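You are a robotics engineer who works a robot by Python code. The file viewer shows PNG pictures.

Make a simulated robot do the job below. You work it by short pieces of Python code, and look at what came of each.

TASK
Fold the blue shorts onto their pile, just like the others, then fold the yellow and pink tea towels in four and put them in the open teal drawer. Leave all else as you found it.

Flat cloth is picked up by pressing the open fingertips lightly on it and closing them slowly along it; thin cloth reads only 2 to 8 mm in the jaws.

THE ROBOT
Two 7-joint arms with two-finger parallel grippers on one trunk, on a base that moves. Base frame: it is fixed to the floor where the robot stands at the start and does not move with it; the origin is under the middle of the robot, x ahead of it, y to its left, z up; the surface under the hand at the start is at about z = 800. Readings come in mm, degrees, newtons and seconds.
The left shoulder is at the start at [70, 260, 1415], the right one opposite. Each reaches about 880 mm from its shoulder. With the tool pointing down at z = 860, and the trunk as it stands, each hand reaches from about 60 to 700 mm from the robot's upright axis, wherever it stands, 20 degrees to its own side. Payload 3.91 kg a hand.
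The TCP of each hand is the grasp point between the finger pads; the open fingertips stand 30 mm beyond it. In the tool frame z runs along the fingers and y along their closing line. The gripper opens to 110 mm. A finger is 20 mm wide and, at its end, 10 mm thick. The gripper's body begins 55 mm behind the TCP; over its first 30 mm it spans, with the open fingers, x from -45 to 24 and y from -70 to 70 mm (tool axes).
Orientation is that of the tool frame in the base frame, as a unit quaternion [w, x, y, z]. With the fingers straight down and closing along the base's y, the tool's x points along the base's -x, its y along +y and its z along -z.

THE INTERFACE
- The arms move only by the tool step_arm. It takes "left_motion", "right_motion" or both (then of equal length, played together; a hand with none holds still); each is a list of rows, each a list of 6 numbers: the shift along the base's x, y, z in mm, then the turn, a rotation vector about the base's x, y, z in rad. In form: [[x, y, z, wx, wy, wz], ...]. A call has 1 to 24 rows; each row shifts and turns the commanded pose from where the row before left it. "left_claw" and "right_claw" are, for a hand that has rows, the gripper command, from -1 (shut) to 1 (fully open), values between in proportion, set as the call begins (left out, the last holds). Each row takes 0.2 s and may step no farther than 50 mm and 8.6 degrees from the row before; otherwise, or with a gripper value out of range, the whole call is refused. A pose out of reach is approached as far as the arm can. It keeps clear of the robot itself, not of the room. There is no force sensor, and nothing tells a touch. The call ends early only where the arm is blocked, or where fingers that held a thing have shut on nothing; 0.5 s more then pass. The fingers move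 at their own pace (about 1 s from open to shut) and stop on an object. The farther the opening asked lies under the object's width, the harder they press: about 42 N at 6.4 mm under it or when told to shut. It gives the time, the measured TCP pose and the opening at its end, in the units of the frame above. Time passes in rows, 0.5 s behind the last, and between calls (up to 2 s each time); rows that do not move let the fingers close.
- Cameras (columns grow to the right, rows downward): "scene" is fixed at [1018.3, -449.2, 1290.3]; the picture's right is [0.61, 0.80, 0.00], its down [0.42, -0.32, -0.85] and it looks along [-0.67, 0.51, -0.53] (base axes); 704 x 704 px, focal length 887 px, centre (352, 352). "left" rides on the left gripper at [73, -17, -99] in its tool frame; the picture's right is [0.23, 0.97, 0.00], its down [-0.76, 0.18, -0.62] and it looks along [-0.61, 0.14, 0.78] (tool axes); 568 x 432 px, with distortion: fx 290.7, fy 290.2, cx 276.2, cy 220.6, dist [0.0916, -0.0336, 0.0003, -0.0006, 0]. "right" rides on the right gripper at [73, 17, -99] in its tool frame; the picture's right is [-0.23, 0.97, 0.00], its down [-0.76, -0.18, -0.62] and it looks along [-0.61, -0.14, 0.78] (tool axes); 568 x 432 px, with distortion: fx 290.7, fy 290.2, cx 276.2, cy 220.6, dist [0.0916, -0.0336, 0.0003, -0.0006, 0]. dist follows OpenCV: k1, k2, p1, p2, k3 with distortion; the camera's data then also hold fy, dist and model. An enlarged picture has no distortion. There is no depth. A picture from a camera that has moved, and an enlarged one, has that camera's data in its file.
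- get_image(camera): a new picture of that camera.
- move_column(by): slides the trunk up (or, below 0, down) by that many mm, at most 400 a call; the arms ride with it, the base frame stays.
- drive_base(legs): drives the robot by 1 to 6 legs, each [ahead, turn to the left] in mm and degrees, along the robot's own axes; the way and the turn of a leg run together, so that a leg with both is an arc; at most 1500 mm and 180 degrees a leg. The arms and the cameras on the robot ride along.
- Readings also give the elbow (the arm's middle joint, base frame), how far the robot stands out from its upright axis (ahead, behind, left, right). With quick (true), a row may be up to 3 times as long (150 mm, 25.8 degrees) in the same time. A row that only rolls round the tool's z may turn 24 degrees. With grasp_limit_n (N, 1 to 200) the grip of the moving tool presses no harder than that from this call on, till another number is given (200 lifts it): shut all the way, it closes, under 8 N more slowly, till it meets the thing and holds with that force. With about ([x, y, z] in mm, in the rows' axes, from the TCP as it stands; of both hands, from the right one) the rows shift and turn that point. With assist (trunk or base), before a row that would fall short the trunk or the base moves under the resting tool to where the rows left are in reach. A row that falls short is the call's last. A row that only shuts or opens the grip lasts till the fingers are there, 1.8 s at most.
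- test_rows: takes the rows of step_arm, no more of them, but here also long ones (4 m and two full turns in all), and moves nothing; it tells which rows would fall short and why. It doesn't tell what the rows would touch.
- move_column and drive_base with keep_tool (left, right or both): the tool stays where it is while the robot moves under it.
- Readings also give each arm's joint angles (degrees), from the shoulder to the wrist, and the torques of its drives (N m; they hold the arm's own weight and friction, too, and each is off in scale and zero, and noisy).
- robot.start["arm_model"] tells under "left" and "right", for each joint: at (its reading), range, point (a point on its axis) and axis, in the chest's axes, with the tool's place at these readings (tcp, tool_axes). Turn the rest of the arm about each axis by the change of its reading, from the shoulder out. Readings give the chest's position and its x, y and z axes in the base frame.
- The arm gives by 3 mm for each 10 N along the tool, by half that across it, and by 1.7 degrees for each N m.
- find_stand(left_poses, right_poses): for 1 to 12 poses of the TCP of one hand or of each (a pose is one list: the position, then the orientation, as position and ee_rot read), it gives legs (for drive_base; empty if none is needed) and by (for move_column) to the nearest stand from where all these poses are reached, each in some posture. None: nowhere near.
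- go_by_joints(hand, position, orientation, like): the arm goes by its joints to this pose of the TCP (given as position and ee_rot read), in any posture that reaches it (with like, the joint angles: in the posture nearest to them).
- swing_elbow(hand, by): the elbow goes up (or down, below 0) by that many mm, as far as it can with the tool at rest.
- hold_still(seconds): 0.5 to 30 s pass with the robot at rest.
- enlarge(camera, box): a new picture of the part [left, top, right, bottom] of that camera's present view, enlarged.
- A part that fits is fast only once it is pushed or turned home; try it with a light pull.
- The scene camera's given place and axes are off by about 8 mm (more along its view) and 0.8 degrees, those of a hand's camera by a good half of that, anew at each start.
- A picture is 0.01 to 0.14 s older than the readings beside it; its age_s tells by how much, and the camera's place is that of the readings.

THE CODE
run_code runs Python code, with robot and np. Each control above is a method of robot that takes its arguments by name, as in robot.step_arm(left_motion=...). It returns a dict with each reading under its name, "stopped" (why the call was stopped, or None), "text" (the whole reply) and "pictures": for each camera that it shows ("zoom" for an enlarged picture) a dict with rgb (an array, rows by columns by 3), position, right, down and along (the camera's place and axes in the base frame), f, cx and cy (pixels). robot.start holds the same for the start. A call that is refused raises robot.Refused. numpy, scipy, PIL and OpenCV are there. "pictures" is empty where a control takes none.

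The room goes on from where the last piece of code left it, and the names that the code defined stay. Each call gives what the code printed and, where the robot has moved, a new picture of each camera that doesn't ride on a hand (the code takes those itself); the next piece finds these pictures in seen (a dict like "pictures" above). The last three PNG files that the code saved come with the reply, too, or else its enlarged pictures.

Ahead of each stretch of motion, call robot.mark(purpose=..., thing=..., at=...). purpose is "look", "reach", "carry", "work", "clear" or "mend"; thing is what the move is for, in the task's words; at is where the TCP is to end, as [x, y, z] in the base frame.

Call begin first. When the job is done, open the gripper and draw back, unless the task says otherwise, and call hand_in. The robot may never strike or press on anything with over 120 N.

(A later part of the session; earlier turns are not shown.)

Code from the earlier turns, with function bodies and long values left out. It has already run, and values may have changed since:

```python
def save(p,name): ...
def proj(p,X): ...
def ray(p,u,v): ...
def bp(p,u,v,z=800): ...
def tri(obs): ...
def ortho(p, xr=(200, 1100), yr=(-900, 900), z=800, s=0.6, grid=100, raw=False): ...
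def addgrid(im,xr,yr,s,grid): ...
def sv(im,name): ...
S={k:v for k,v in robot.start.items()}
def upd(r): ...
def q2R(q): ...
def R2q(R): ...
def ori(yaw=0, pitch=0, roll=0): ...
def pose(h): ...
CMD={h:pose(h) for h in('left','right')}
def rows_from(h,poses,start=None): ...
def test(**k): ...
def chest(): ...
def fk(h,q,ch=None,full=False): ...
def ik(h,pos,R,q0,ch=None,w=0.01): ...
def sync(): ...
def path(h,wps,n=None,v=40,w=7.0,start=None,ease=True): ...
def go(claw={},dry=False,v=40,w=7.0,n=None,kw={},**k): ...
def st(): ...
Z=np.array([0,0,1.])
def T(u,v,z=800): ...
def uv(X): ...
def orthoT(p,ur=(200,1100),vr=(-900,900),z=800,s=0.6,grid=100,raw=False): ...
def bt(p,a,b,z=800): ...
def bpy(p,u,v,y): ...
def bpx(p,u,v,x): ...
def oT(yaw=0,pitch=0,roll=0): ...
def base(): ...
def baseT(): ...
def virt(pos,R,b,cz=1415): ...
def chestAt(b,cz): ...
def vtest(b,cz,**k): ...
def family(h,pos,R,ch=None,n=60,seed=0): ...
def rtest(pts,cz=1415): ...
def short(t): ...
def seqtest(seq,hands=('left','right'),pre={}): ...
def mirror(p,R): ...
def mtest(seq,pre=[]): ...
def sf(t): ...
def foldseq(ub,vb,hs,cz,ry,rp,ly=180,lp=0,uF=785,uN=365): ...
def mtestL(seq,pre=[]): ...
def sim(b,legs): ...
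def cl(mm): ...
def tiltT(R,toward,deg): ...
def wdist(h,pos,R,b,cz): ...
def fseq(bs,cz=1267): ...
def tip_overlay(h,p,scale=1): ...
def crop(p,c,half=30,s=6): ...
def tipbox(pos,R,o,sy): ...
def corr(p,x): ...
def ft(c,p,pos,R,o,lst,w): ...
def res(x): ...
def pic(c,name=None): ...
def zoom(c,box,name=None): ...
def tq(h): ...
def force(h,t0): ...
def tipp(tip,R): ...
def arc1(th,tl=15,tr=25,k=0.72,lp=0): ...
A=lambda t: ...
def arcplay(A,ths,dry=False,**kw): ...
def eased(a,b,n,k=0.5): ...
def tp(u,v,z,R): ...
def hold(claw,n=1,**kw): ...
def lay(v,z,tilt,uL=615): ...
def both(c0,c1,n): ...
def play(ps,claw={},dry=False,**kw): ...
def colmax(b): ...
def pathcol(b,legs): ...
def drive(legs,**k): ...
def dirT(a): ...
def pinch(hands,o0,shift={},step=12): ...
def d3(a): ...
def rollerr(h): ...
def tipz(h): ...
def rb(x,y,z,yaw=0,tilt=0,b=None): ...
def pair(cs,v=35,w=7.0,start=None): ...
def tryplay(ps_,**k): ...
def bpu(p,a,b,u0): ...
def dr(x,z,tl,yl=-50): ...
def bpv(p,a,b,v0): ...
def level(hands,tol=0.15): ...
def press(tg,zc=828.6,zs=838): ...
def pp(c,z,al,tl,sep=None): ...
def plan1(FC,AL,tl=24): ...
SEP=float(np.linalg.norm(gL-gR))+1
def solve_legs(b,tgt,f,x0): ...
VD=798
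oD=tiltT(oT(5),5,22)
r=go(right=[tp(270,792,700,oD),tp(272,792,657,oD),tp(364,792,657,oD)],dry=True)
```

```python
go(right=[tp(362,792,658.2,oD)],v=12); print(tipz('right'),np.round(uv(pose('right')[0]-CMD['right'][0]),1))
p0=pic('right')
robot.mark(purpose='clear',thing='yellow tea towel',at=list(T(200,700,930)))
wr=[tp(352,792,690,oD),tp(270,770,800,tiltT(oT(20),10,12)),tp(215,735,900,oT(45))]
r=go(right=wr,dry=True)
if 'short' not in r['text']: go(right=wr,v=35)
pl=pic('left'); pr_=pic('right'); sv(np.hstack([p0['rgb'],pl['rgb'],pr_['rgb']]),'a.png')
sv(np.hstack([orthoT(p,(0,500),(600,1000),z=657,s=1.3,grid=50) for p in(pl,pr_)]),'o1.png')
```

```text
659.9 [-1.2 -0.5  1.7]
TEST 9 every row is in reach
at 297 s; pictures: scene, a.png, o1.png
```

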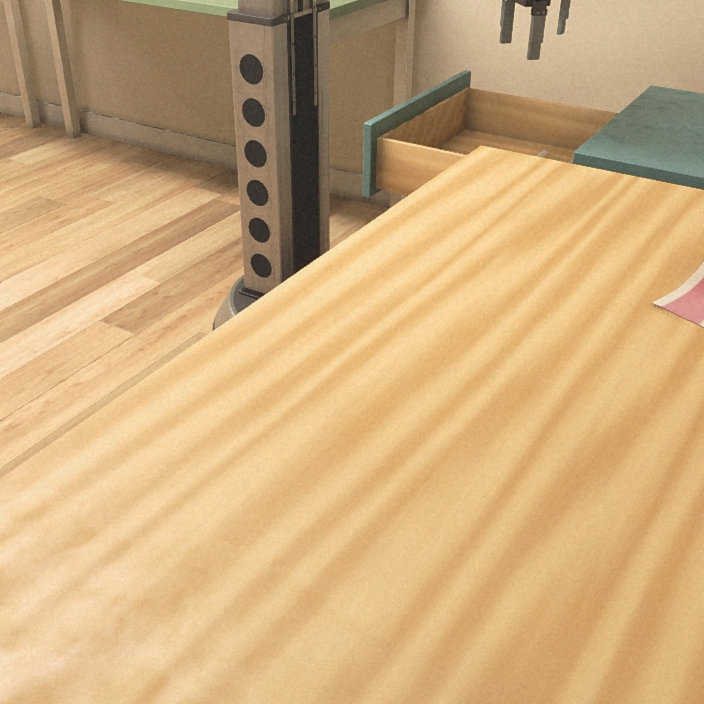

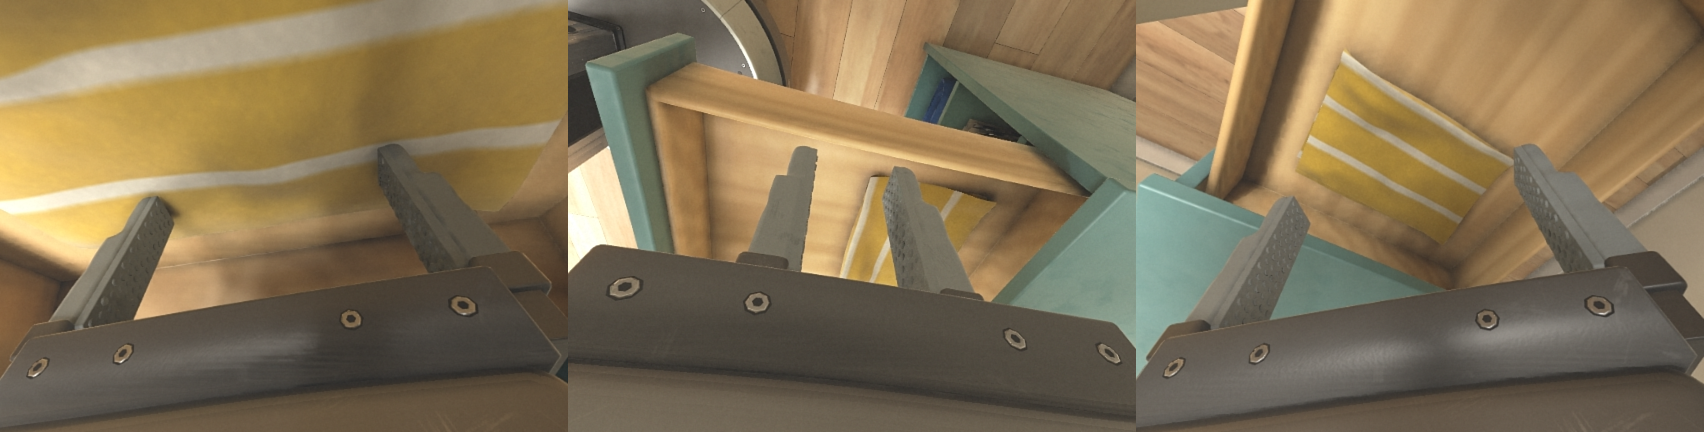

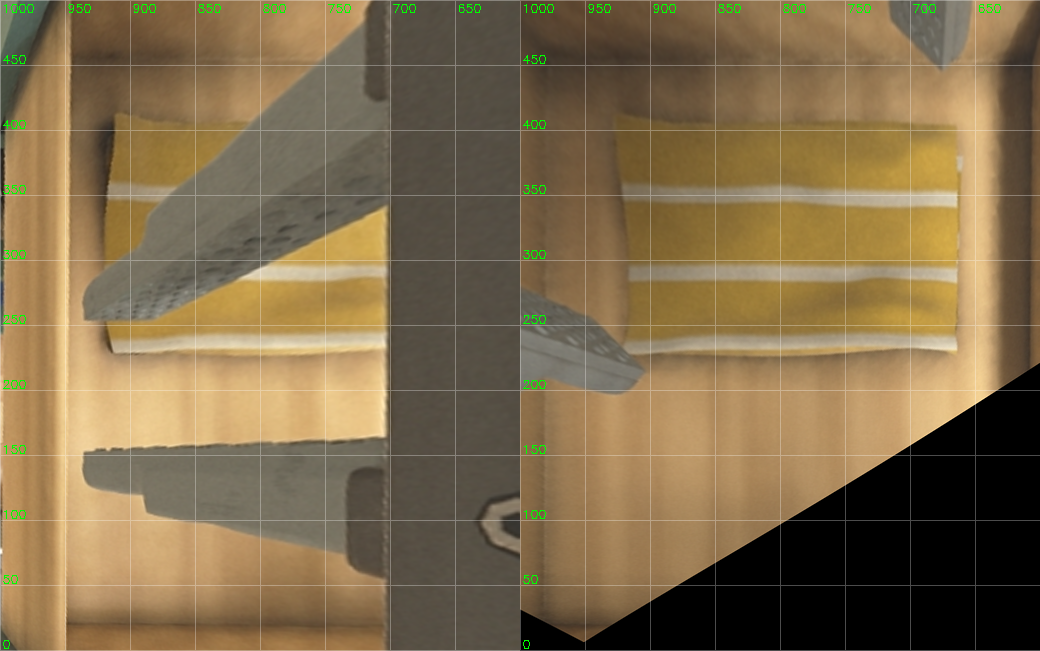

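```python
b=baseT()
wl=[rb(500,235,1020,-25,5)]; wr=[rb(490,-70,1020,45,5)]
r=go(left=wl,right=wr,dry=True)
legs=solve_legs(b,(150,70),lambda x:[[0,x[0]],[x[1],0],[170,-b[2]-x[0]]],[-70,680]); print(np.round(legs),pathcol(b,legs))
bs=sim(b,legs[:1]); 
print('leg clearance',min(np.linalg.norm(sim(bs,[[legs[1][0]*f,0]])[:2]-[275,470]) for f in np.linspace(0,1,30)))
if 'short' not in r['text']:
    robot.mark(purpose='reach',thing='pink tea towel',at=list(T(650,305,1050)))
    go(left=wl,right=wr,claw={'left':1,'right':1})
    drive(legs); st()
    pl=pic('left'); pr_=pic('right'); sv(np.hstack([pl['rgb'],pr_['rgb']]),'a.png')
    sv(np.hstack([orthoT(p,(560,960),(50,480),z=812,s=1.5,grid=50) for p in(pl,pr_)]),'o1.png')
```

```text
TEST 10 every row is in reach
[[  0. -68.]
 [683.   0.]
 [170.  69.]] (array([150.,  70.,   0.]), 95)
leg clearance 350.5754964388992
base [146.7  64.7  -0.3]
left [ 485.   518.4 1050.8] open 109.9 q [ 108.   34. -112.  115.  -72.    4.  145.] elbow [308.0, 674.0, 1380.0] err [0. 0. 0.]
right [ 589.2  231.3 1050.2] open 109.9 q [ 108.    9. -110.  107.  -70.    6.  142.] elbow [623.0, 5.0, 1390.0] err [0. 0. 0.]
t 310.5 base [111.7, 115.1, 21.8] chest [112.2, 116.4, 1286.3]
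at 311 s; pictures: scene, a.png, o1.png
```

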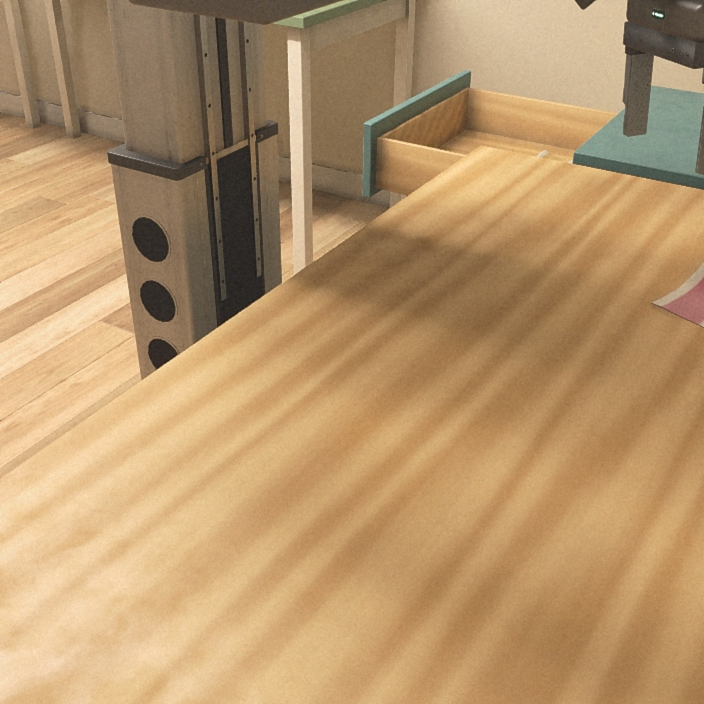

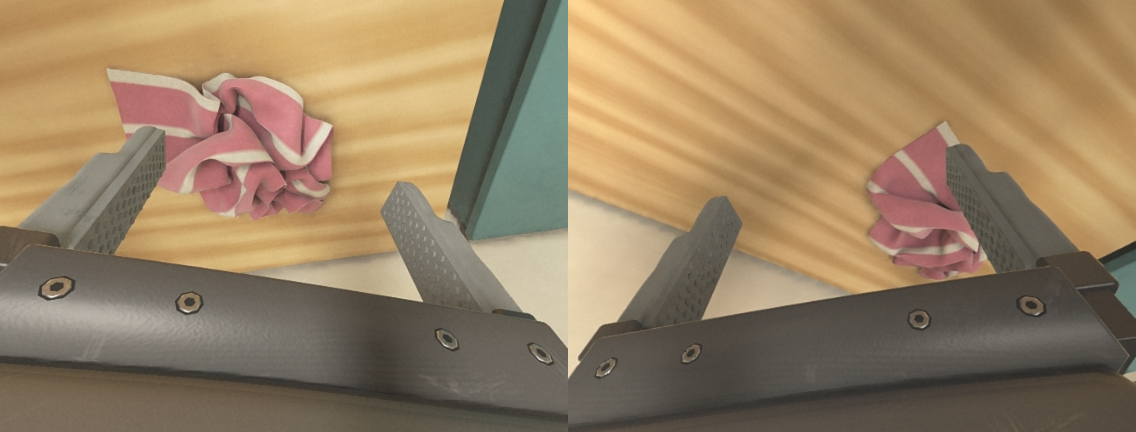

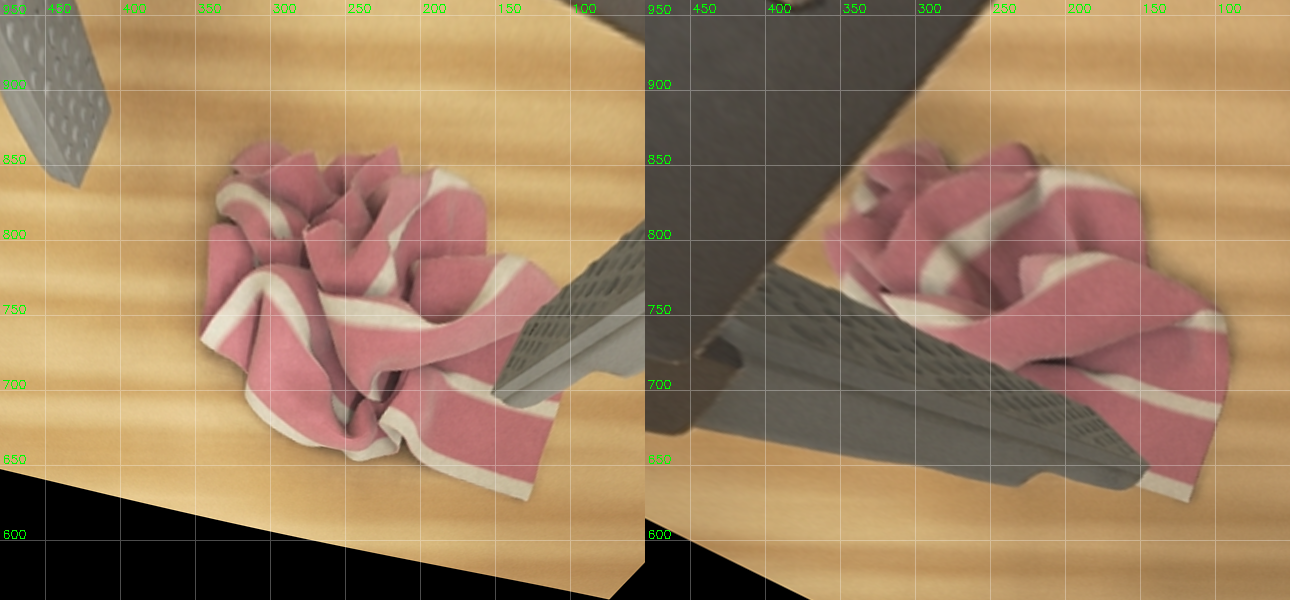

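```python
st()
pl=pic('left','pl'); pr_=pic('right','pr')
zl=zoom('left',[100,55,345,225],'zl'); zr=zoom('right',[280,100,440,290],'zr')
import inspect
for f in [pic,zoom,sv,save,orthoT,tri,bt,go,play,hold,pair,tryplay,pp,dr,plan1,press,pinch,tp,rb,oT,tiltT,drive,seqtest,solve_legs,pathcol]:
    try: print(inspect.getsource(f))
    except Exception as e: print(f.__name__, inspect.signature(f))
```

```text
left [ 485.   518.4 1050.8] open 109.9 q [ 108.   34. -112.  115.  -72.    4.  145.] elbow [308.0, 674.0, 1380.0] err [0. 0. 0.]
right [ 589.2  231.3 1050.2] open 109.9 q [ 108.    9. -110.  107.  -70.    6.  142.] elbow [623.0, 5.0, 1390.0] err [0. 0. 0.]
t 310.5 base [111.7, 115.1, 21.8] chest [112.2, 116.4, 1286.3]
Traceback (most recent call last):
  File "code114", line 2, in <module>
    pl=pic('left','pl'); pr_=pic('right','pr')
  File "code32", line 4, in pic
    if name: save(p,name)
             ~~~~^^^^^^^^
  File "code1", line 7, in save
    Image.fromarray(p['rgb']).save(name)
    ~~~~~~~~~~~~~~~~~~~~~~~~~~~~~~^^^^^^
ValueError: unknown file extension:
at 311 s; pictures: none, as the robot has not moved
```

```python
pl=pic('left','pl.png'); pr_=pic('right','pr.png')
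zl=zoom('left',[100,55,345,225],'zl.png'); zr=zoom('right',[280,100,440,290],'zr.png')
import inspect
```

```text
at 311 s; pictures: pr.png, zl.png, zr.png
```

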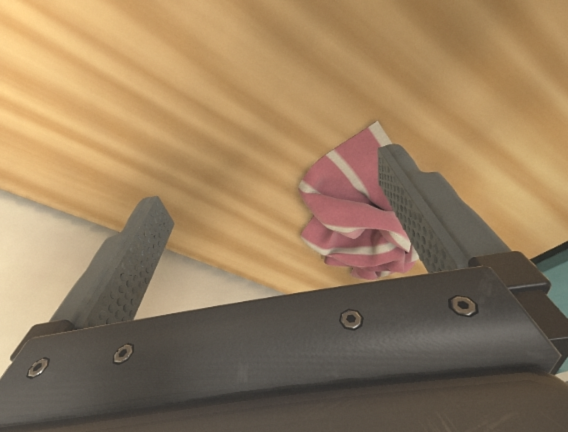

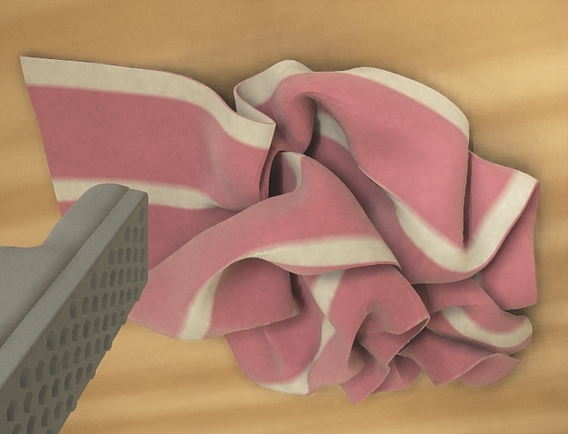

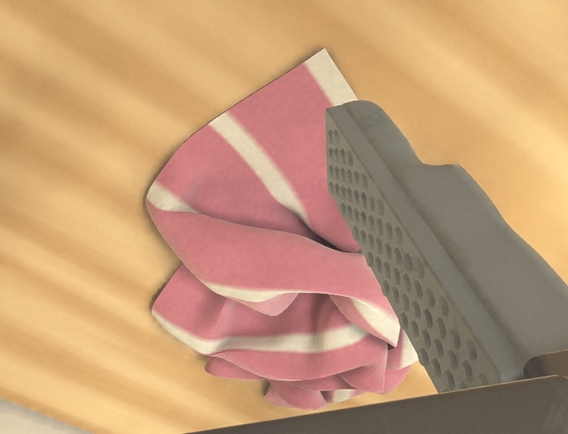

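```python
a=orthoT(zl,(590,900),(50,380),815,2.6,50); b=orthoT(zr,(590,900),(50,380),815,2.6,50)
sv(a,'oa.png'); sv(b,'ob.png')
print(zl['position'],uv(zl['position']),uv(zr['position']))
zl2=zoom('left',[170,130,300,225],'zl2.png')
```

```text
[ 407.62793757  498.29195567 1139.62180857] [ 564.90223184  308.77318056 1139.62180857] [ 551.60219556  -47.10921472 1140.97565083]
at 311 s; pictures: oa.png, ob.png, zl2.png
```

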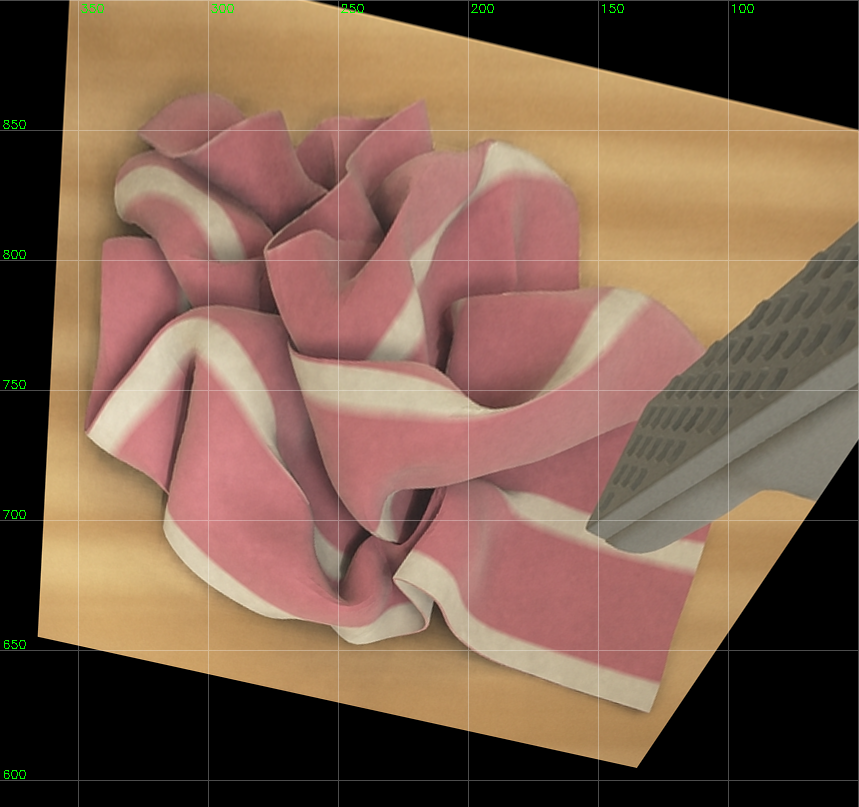

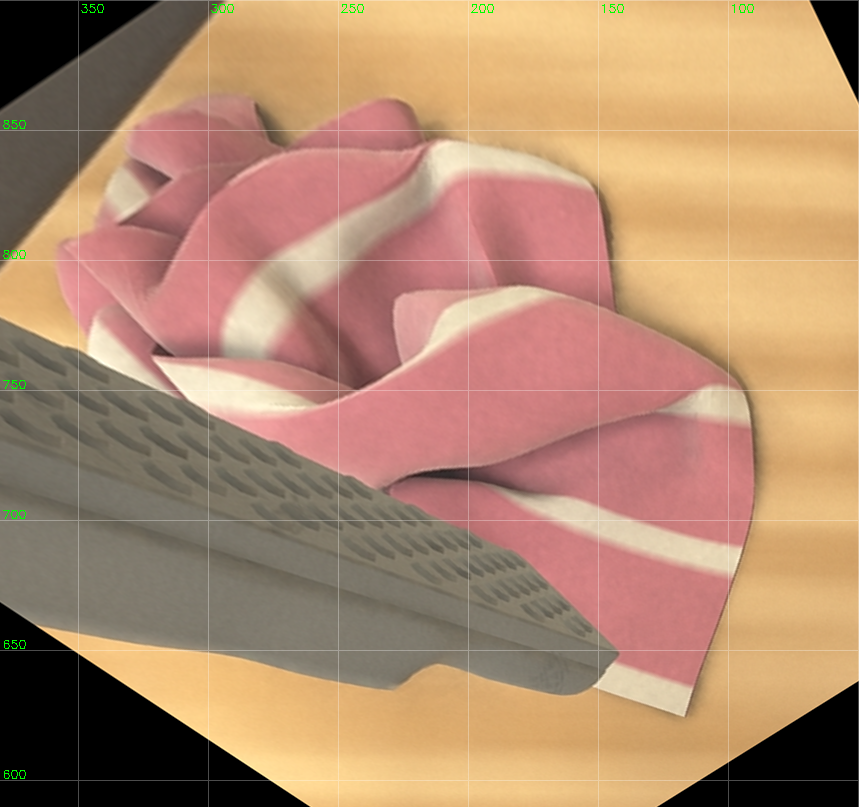

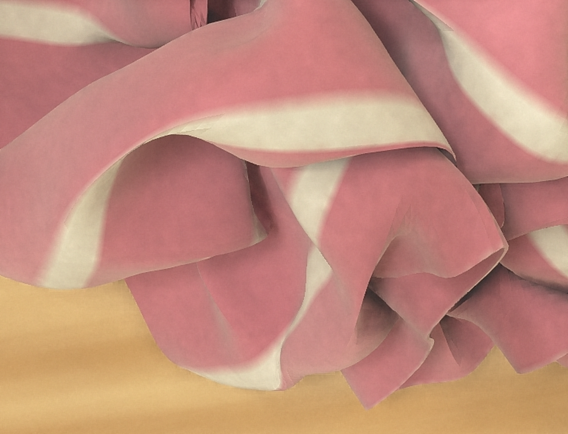

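```python
print(proj(pl,T(850,215,810)),proj(pr_,T(850,215,810)))
z3=zoom('left',[185,165,280,237],'z3.png')
z4=zoom('right',[290,205,385,277],'z4.png')
z5=zoom('right',[315,220,420,295],'z5.png')
```

```text
[250.79253575 213.81637182] [323.2556134  254.80229581]
at 311 s; pictures: z3.png, z4.png, z5.png
```

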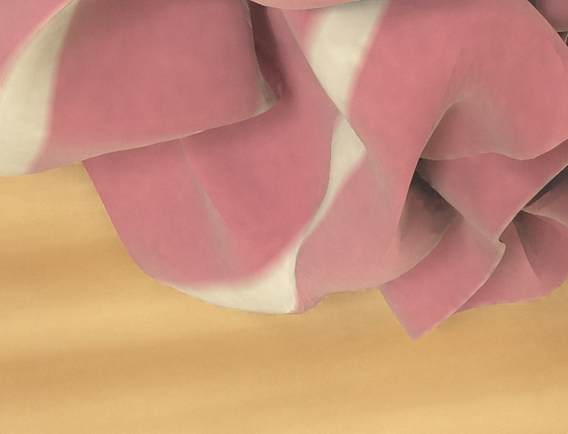

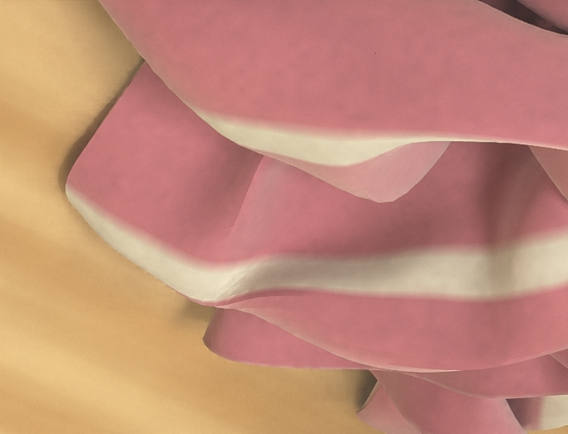

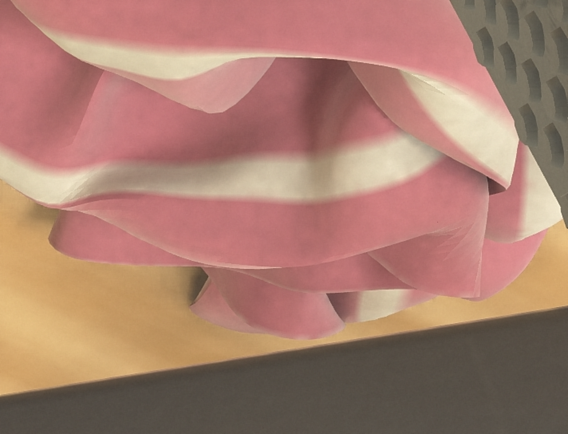

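```python
def tt(*obs):
    X,e=tri(obs); print(np.round(uv(X),1),[list(x) for x in e]); return uv(X)
tt((z3,152,277),(z4,68,187))
tt((z3,297,312),(z4,215,303))
tt((z3,270,107),(z4,388,201))
tt((z3,183,140),(z4,263,156))
tt((z3,235,270),(z4,228,240))
tt((z3,415,340),(z4,205,345))
tt((zl,20,56),(zr,324,47))
tt((z3,12,175),(z4,222,128))
print(bt(z3,85,162,812),bt(z4,145,60,812))
print(robot.start['arm_model']['right'])
```

```text
[833.  157.3 808.2] [[np.float64(0.3), np.float64(1.7)], [np.float64(1.1), np.float64(-1.6)]]
[827.2 199.3 835.5] [[np.float64(-0.6), np.float64(-4.3)], [np.float64(-1.3), np.float64(3.3)]]
[771.3 211.1 834.4] [[np.float64(0.2), np.float64(0.3)], [np.float64(0.5), np.float64(-0.5)]]
[785.3 184.7 820.8] [[np.float64(0.5), np.float64(2.0)], [np.float64(1.2), np.float64(-1.8)]]
[810.  189.2 833.5] [[np.float64(-2.5), np.float64(-14.2)], [np.float64(-5.2), np.float64(11.3)]]
[856.  219.8 821.1] [[np.float64(-0.2), np.float64(-2.6)], [np.float64(-0.7), np.float64(2.0)]]
[627.9 123.6 801.6] [[np.float64(-0.7), np.float64(-1.9)], [np.float64(-0.8), np.float64(1.1)]]
[768.8 155.2 843.1] [[np.float64(-1.0), np.float64(-4.9)], [np.float64(-1.7), np.float64(3.7)]]
[791.7 156.9 812. ] [781.8 145.1 812. ]
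{'at': [68.0, 38.01, -93.61, 85.43, -71.16, -15.72, 135.36], 'range': [[-66.0, 170.0], [-23.0, 147.0], [-147.0, 147.0], [2.0, 144.0], [-84.0, 84.0], [-115.0, 115.0], [-172.0, 172.0]], 'point': [[69.7, -187.6, 0.1], [69.7, -260.0, 0.1], [152.7, -329.9, -33.4], [363.1, -468.6, -120.4], [524.2, -319.1, -201.0], [509.3, -304.3, -275.7], [509.3, -304.4, -330.7]], 'axis': [[0.0, -1.0, 0.0001], [-0.3745, -0.0001, -0.9272], [0.7306, -0.6159, -0.2949], [0.4096, 0.0497, 0.9109], [0.6847, -0.6766, -0.271], [0.7028, 0.7114, -0.0003], [-0.0003, -0.0001, -1.0]], 'slides': [False, False, False, False, False, False, False], 'tcp': [509.2, -304.4, -465.7], 'tool_axes': [[-1.0, 0.0002, 0.0003], [0.0002, 1.0, -0.0001], [-0.0003, -0.0001, -1.0]]}
at 311 s; pictures: none, as the robot has not moved
```

```python
sc=pic('scene','sc.png')
print('scene cam',uv(sc['position']).round())
for z in (800,960):
    print(z,[list(map(float,bt(sc,c,r,z)[:2])) for c,r in [(0,704),(352,704),(704,704),(704,352),(704,200),(704,100),(352,200),(0,352)]])
# corner B and its edges
Bc=tt((zl,20,56),(zr,324,47))
for q in [(zl,23,84),(zl,53,178),(zl,60,204),(zl,100,62),(zl,160,68),(zr,305,66),(zr,225,111),(zr,208,122),(zr,357,100)]: print(bt(*q,801.6))
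print(SEP, baseT())
```

```text
scene cam [ 775. -807. 1289.]
800 [[411.5, -612.7], [601.3, -498.7], [793.3, -383.3], [701.9, 50.2], [613.6, 469.3], [507.8, 971.4], [189.2, 201.9], [85.9, -329.0]]
960 [[530.5, -676.2], [658.2, -599.5], [787.4, -521.8], [725.9, -230.2], [666.5, 51.8], [595.3, 389.5], [381.0, -128.1], [311.5, -485.3]]
[627.9 123.6 801.6] [[np.float64(-0.7), np.float64(-1.9)], [np.float64(-0.8), np.float64(1.1)]]
[639.7 117.7 801.6]
[684.3 105.9 801.6]
[698.  101.5 801.6]
[638.6 157.3 801.6]
[646.9 182.7 801.6]
[640.2 122.6 801.6]
[683.9 103.7 801.6]
[694.5 100.  801.6]
[639.9 160.4 801.6]
210.03330174704632 [146.7  64.7  -0.3]
at 311 s; pictures: sc.png
```

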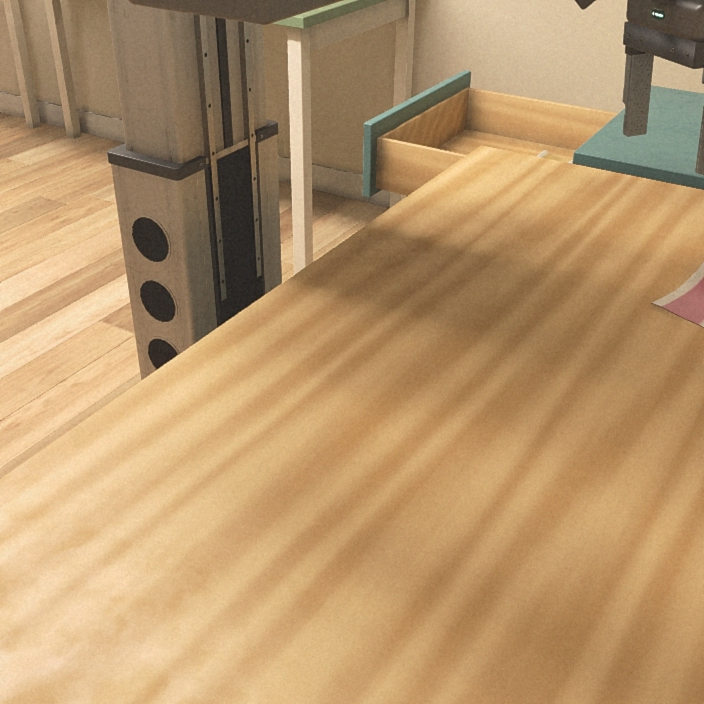

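```python
Bc=np.array([628,123.6]); GB=Bc+46*dirT(26); RB=oT(-64)
print(GB)
r=go(left=[tp(*GB,885,RB),tp(*GB,799,RB)],dry=True)
robot.mark(purpose='reach',thing='pink tea towel',at=list(map(float,tp(*GB,799,RB)[0])))
go(left=[tp(GB[0]-4,GB[1]+25,935,oT(-56)),tp(*GB,870,RB)],claw={'left':cl(44)},v=36)
st()
p1=pic('left','p1.png')
sv(orthoT(p1,(600,780),(60,240),801.6,4,20),'oa.png')
```

```text
[669.34452613 143.76507275]
TEST 8 every row is in reach
left [566.4 383.5 899.9] open 43.7 q [  91.    6. -119.   87.  -62.    2.  107.] elbow [428.0, 538.0, 1277.0] err [ 0.  -1.1 -0.1]
right [ 589.2  230.9 1050.3] open 109.9 q [ 108.    9. -110.  107.  -70.    6.  142.] elbow [623.0, 5.0, 1390.0] err [ 0.  -0.4  0.1]
t 312.4 base [111.8, 115.1, 21.8] chest [112.3, 115.9, 1286.6]
at 312 s; pictures: scene, p1.png, oa.png
```

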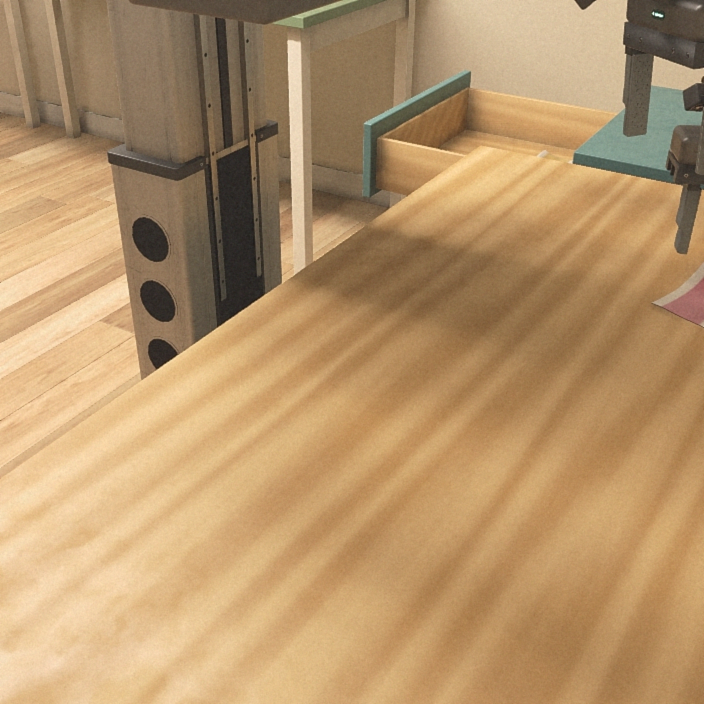

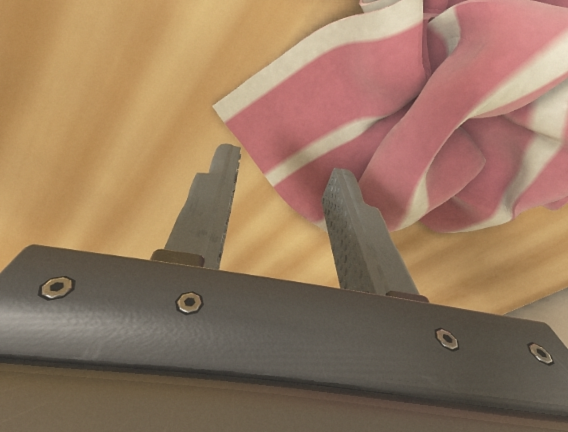

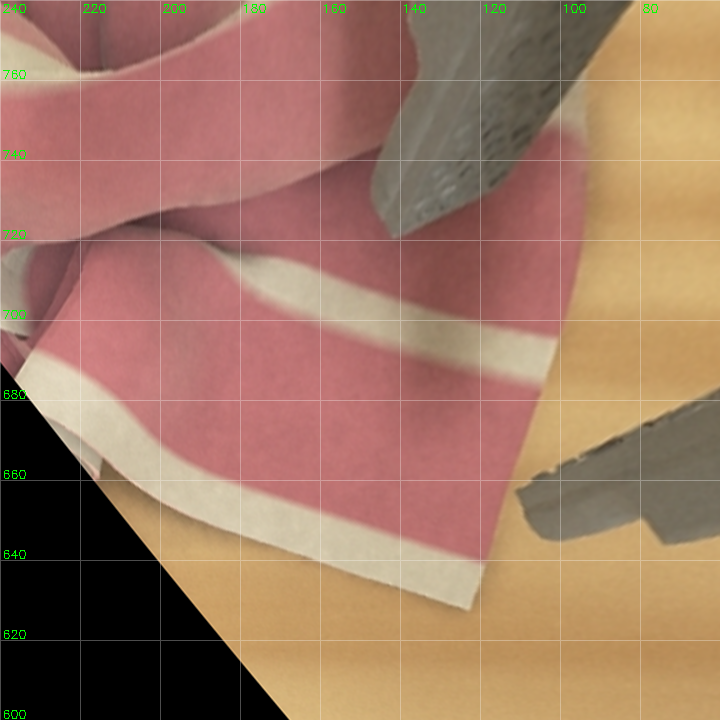

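```python
GB=np.array([668.8,142.8])
press({'left':(GB,RB)})
if tipz('left')<802.3:
    robot.mark(purpose='work',thing='pink tea towel',at=list(map(float,CMD['left'][0])))
    pinch(['left'],44,step=9)
st()
p1=pic('left','p1.png'); p2=pic('right','p2.png')
```

```text
left tip z 801.6 roll 0.07 F [-2.2  0.9  8.1]
{'left': 2.2}
left [565.5 382.7 831.7] open 2.2 q [  83.    4. -122.   79.  -56.   -1.  103.] elbow [429.0, 525.0, 1227.0] err [-0.2 -1.1  3.1]
right [ 588.6  230.7 1050.6] open 109.9 q [ 107.    9. -110.  107.  -70.    6.  142.] elbow [623.0, 5.0, 1391.0] err [-0.6 -0.6  0.4]
t 318.0 base [111.7, 115.1, 21.8] chest [111.5, 115.7, 1288.3]
at 318 s; pictures: scene, p1.png, p2.png
```

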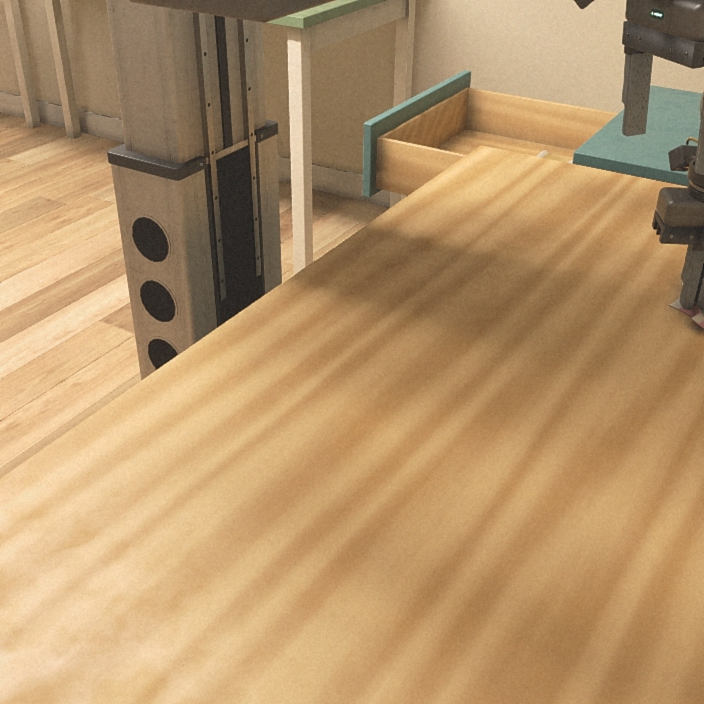

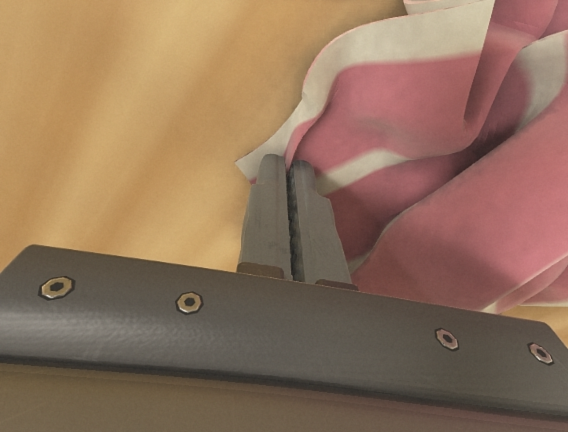

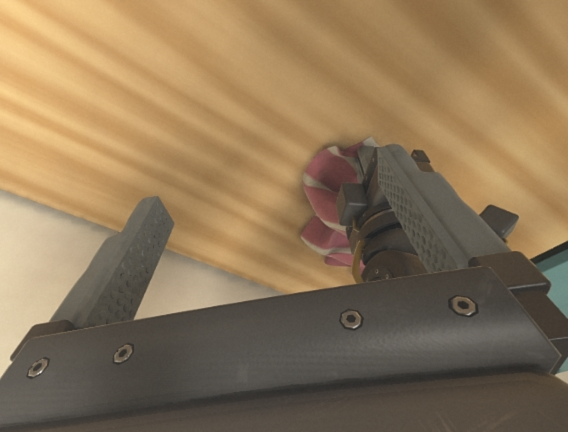

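```python
b=baseT()
def rh(u,v,z,al,tl): return tp(u,v,z,tiltT(oT(al),al,tl))
Lh=tp(600,80,1290,tiltT(oT(-95),-40,25)); Rr=rh(545,-215,1020,78,62)
print(seqtest([(b,1415,tp(*GB,931,RB),tp(637,-8,1149,oT(45))),(b,1415,tp(640,120,1100,tiltT(oT(-78),-40,10)),rh(590,-140,1090,60,30)),(b,1415,Lh,Rr)]))
for al in (45,70,90,110,130):
  for tl in (70,90):
    print(al,tl,seqtest([(b,1415,None,rh(590,-140,1090,60,30)),(b,1415,None,Rr),(b,1415,None,rh(600-90*np.cos(np.radians(al)),40-90*np.sin(np.radians(al)),980,al,tl)),(b,1415,None,rh(600,40,975,al,tl))],hands=('right',))[:150])
for yw in (-40,-140,-180):
    print(yw,seqtest([(b,1415,tp(640,120,1100,tiltT(oT(-78),-40,10)),None),(b,1415,Lh,None),(b,1415,tp(600,80,1290,tiltT(oT(yw),-40,25)),None)],hands=('left',))[:150])
```

```text
every row is in reach
45 70 every row is in reach
45 90 every row is in reach
70 70 every row is in reach
70 90 every row is in reach
90 70 every row is in reach
90 90 every row is in reach
110 70 every row is in reach
110 90 every row is in reach
130 70 every row is in reach
130 90 right X: row 3, 4 (row 3: the arm is stretched; short by 29.0 mm and 7.0 degrees; another posture of the arm reaches the last pose
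-40 every row is in reach
-140 every row is in reach
-180 every row is in reach
at 318 s; pictures: scene
```

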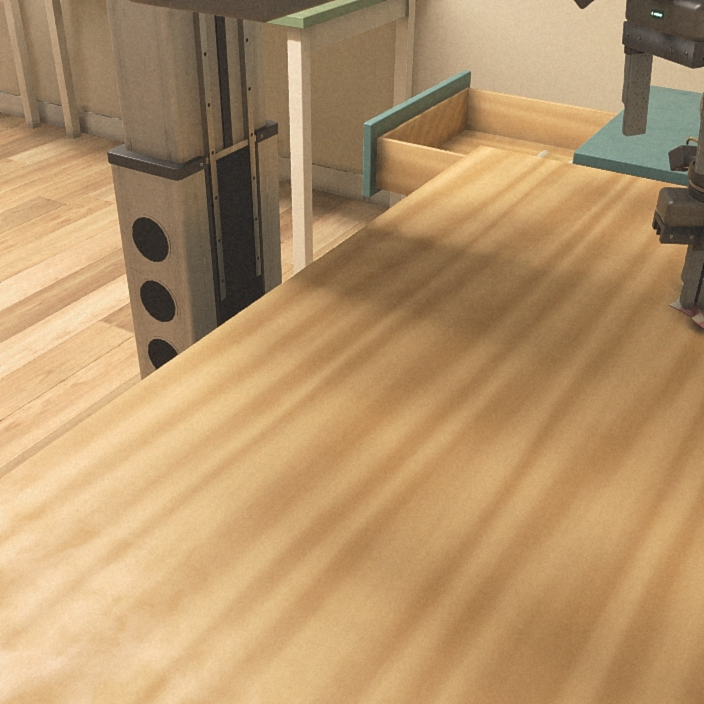

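```python
robot.mark(purpose='carry',thing='pink tea towel',at=list(map(float,Lh[0])))
upd(robot.move_column(by=float(1415-S['chest position'][2]))); sync(); st()
if S['left_opening']>1.7:
    r=go(left=[tp(640,120,1100,tiltT(oT(-78),-40,10)),Lh],right=[rh(590,-140,1090,60,30),Rr],claw={'right':cl(70)},v=32,w=6)
    upd(robot.hold_still(seconds=0.5)); st()
p1=pic('left','p1.png'); p2=pic('right','p2.png')
```

```text
left [565.5 383.5 955. ] open 2.2 q [  84.    4. -123.   79.  -56.   -0.  103.] elbow [429.0, 524.0, 1354.0] err [0. 0. 0.]
right [ 589.5  231.8 1175.6] open 109.9 q [ 107.    9. -110.  107.  -70.    6.  142.] elbow [622.0, 5.0, 1516.0] err [0. 0. 0.]
t 320.1 base [111.7, 115.1, 21.8] chest [112.7, 116.4, 1412.7]
left [ 514.3  303.7 1317.7] open 2.2 q [124.  14. -99. 126. -63.   2. 111.] elbow [349.0, 558.0, 1619.0] err [0.3 0.4 0.5]
right [ 590.   -22.1 1035.3] open 69.9 q [  67.   72. -115.  108.   -5.   28.   44.] elbow [518.0, -382.0, 1345.0] err [-0.5 -1.4  1.2]
t 324.0 base [111.7, 115.1, 21.8] chest [112.3, 116.0, 1413.7]
at 325 s; pictures: scene, p1.png, p2.png
```

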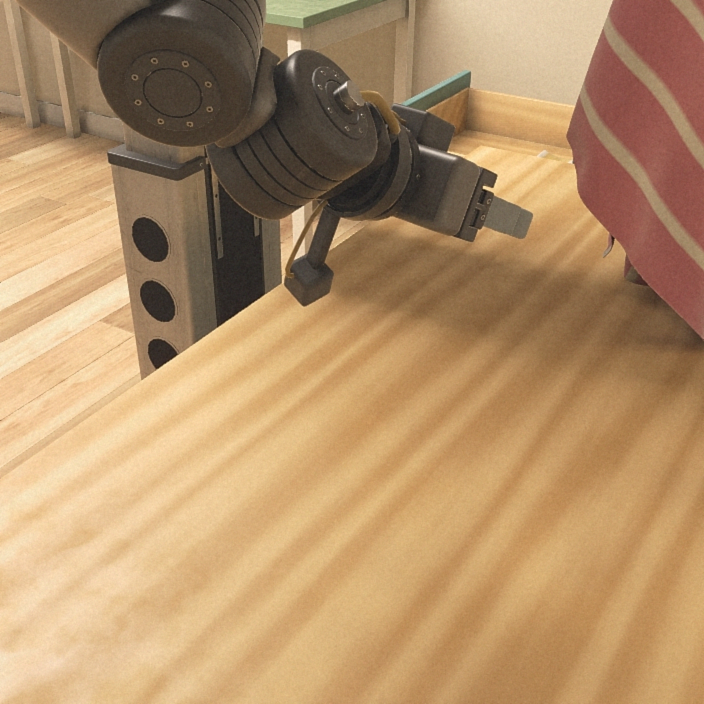

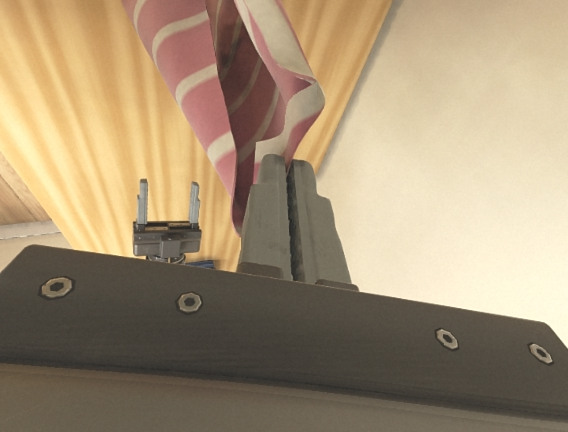

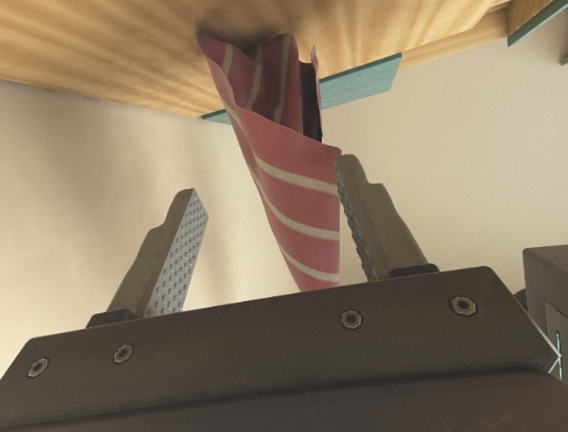

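```python
s1=zoom('scene',[504,40,704,300],'s1.png')
z1=zoom('right',[190,20,390,300],'z1.png')
z2=zoom('left',[110,0,330,240],'z2.png')
```

```text
at 328 s; pictures: s1.png, z1.png, z2.png
```

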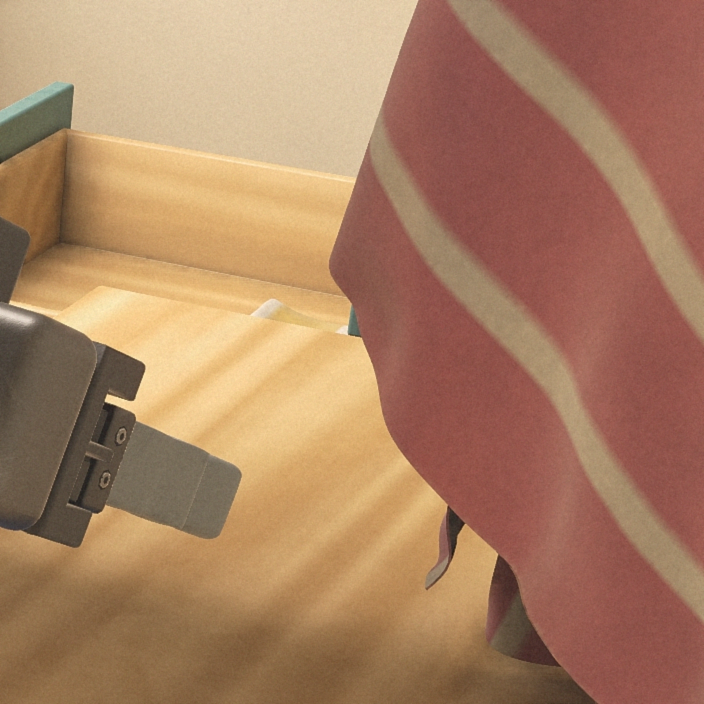

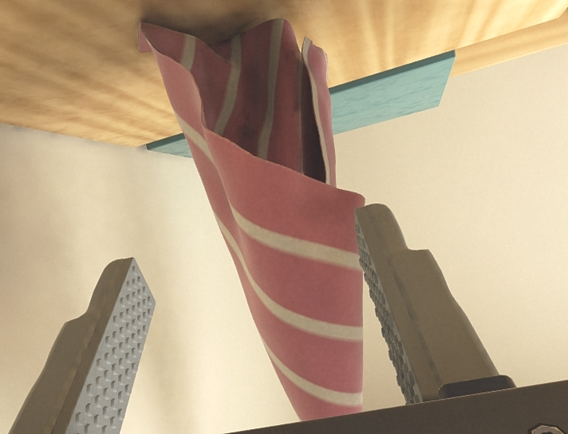

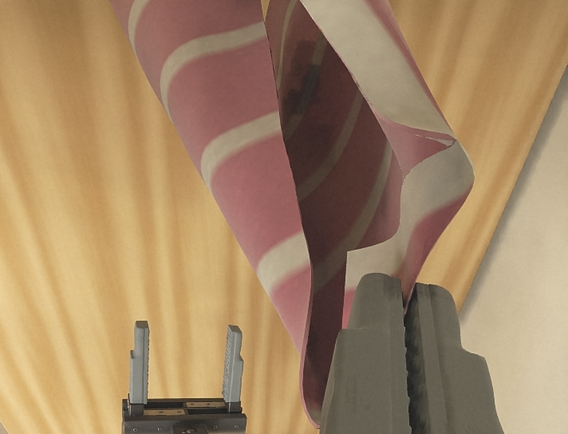

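```python
for p in (s1,z1,z2): print(uv(p['position']).round())
z1b=zoom('right',[275,115,370,210],'z1b.png')
z2b=zoom('left',[140,0,280,106],'z2b.png')
A_=tt((s1,330,265),(z1,365,197))
tt((s1,380,125),(z1,360,262))
tt((z2,267,35),(z1,362,400))
tt((z2,267,35),(z1,362,333))
tt((s1,428,588),(z1,305,38))
print(proj(z2,T(*A_)),proj(z2b,T(*A_)))
```

```text
[ 775. -807. 1289.]
[ 491. -359. 1011.]
[ 550.  181. 1380.]
[ 528.    33.  1003.2] [[np.float64(-3.0), np.float64(-5.7)], [np.float64(-2.4), np.float64(-1.9)]]
[ 539.8   30.2 1055.3] [[np.float64(-1.9), np.float64(-3.0)], [np.float64(-1.4), np.float64(-1.0)]]
[ 575.2  112.8 1215.2] [[np.float64(-12.4), np.float64(-6.4)], [np.float64(-2.9), np.float64(1.4)]]
[ 573.6   84.8 1137.8] [[np.float64(-49.0), np.float64(-20.6)], [np.float64(-17.4), np.float64(7.8)]]
[565.2 119.8 845.1] [[np.float64(0.2), np.float64(-2.1)], [np.float64(-0.6), np.float64(-1.0)]]
[108.07237318   2.13771175] [-65.55730264   7.03481831]
at 328 s; pictures: z1b.png, z2b.png
```

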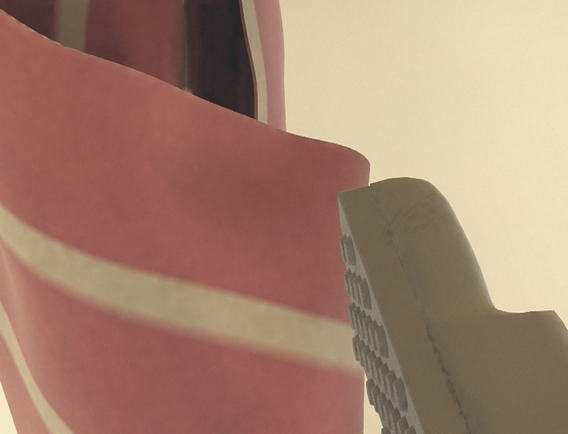

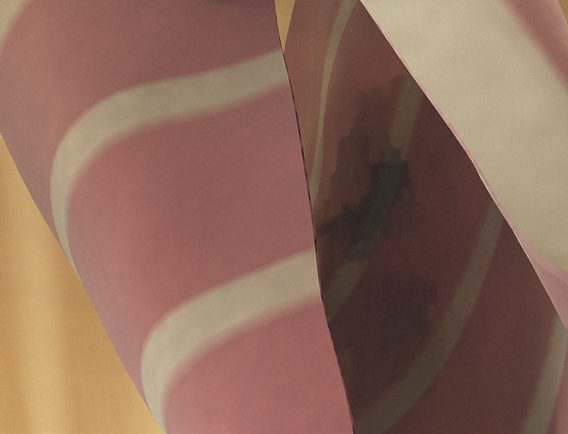

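```python
b=baseT()
for yw in (-25,-10,5,20):
  for (tw,tl) in ((-40,25),(-70,30),(0,25)):
    L2=tp(670,30,1310,tiltT(oT(yw),tw,tl))
    print(yw,tw,tl,seqtest([(b,1415,tp(640,50,1300,tiltT(oT(-55),-40,25)),None),(b,1415,L2,None)],hands=('left',))[:150])
for al in (-20,0,20,40):
  for tl in (70,90):
    print(al,tl,seqtest([(b,1415,None,rh(510,-140,1020,40,70)),(b,1415,None,rh(630-110*np.cos(np.radians(al)),-30-110*np.sin(np.radians(al)),1030,al,tl)),(b,1415,None,rh(650,-30,1020,al,tl))],hands=('right',))[:150])
```

```text
-25 -40 25 every row is in reach
-25 -70 30 every row is in reach
-25 0 25 every row is in reach
-10 -40 25 left X: row 2 (row 2: joint 5, 7 at its end; short by 3.0 mm and 5.0 degrees; another posture of the arm reaches the last pose
-10 -70 30 every row is in reach
-10 0 25 left X: row 2 (row 2: joint 5, 7 at its end; short by 9.0 mm and 10.0 degrees; another posture of the arm reaches the last pose
5 -40 25 left X: row 2 (row 2: joint 5, 7 at its end; short by 13.0 mm and 22.0 degrees; another posture of the arm reaches the last pose
5 -70 30 left X: row 2 (row 2: joint 5, 7 at its end; short by 8.0 mm and 15.0 degrees; another posture of the arm reaches the last pose
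5 0 25 left X: row 2 (row 2: joint 5, 7 at its end; short by 17.0 mm and 27.0 degrees; another posture of the arm reaches the last pose
20 -40 25 left X: row 2 (row 2: joint 5, 7 at its end; short by 18.0 mm and 38.0 degrees; another posture of the arm reaches the last pose
20 -70 30 left X: row 2 (row 2: joint 5, 7 at its end; short by 13.0 mm and 33.0 degrees; another posture of the arm reaches the last pose
20 0 25 left X: row 2 (row 2: joint 5, 7 at its end; short by 22.0 mm and 42.0 degrees; another posture of the arm reaches the last pose
-20 70 right X: row 2, 3 (row 2: the arm would meet the robot's body; short by 17.0 mm and 6.0 degrees; the last pose is in reach with the trunk moved by -45
-20 90 right X: row 2, 3 (row 2: the arm would meet the robot's body; short by 5.0 mm and 2.0 degrees; another posture of the arm reaches the last pose
0 70 every row is in reach
0 90 every row is in reach
20 70 every row is in reach
20 90 every row is in reach
40 70 every row is in reach
40 90 every row is in reach
at 328 s; pictures: scene
```

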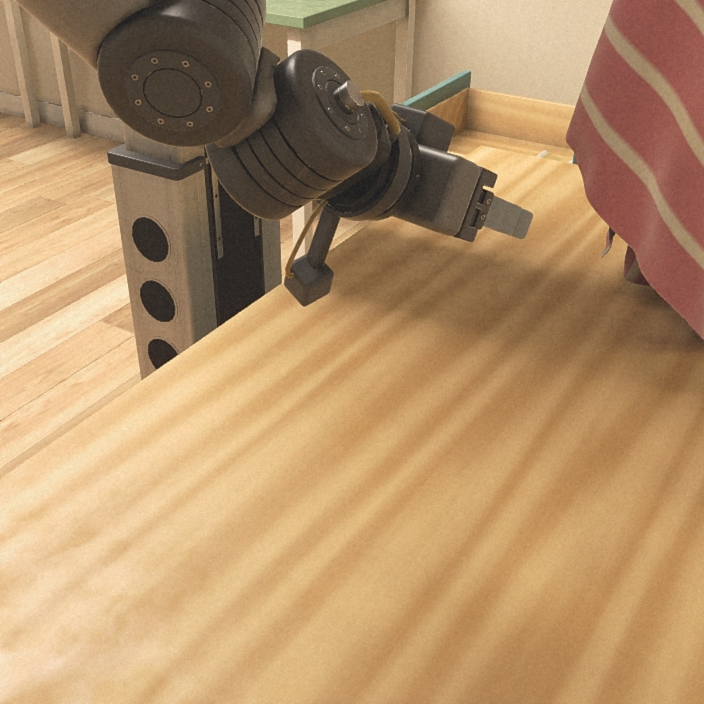

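```python
L2=tp(660,25,1310,tiltT(oT(-14),-65,27)); R2=rh(490,-105,1035,25,70)
mv=dict(left=[tp(635,50,1302,tiltT(oT(-55),-52,26)),L2],right=[R2])
r=go(dry=True,**mv)
if 'short' not in r['text']:
    robot.mark(purpose='reach',thing='pink tea towel',at=list(map(float,R2[0])))
    go(v=25,w=5,**mv); upd(robot.hold_still(seconds=1.0)); st()
p1=pic('left','p1.png'); p2=pic('right','p2.png')
```

```text
TEST 13 every row is in reach
left [ 592.9  280.  1337. ] open 2.2 q [111.  13. -86. 103. -69.   9. 172.] elbow [386.0, 566.0, 1547.0] err [ 0.5 -0.3  0.3]
right [ 473.8   64.8 1046.2] open 69.9 q [  14.   48. -105.  138.   74.  -22.    1.] elbow [421.0, -321.0, 1142.0] err [-0.6 -1.2  0.9]
t 333.5 base [111.8, 115.1, 21.8] chest [112.2, 116.0, 1412.5]
at 335 s; pictures: scene, p1.png, p2.png
```

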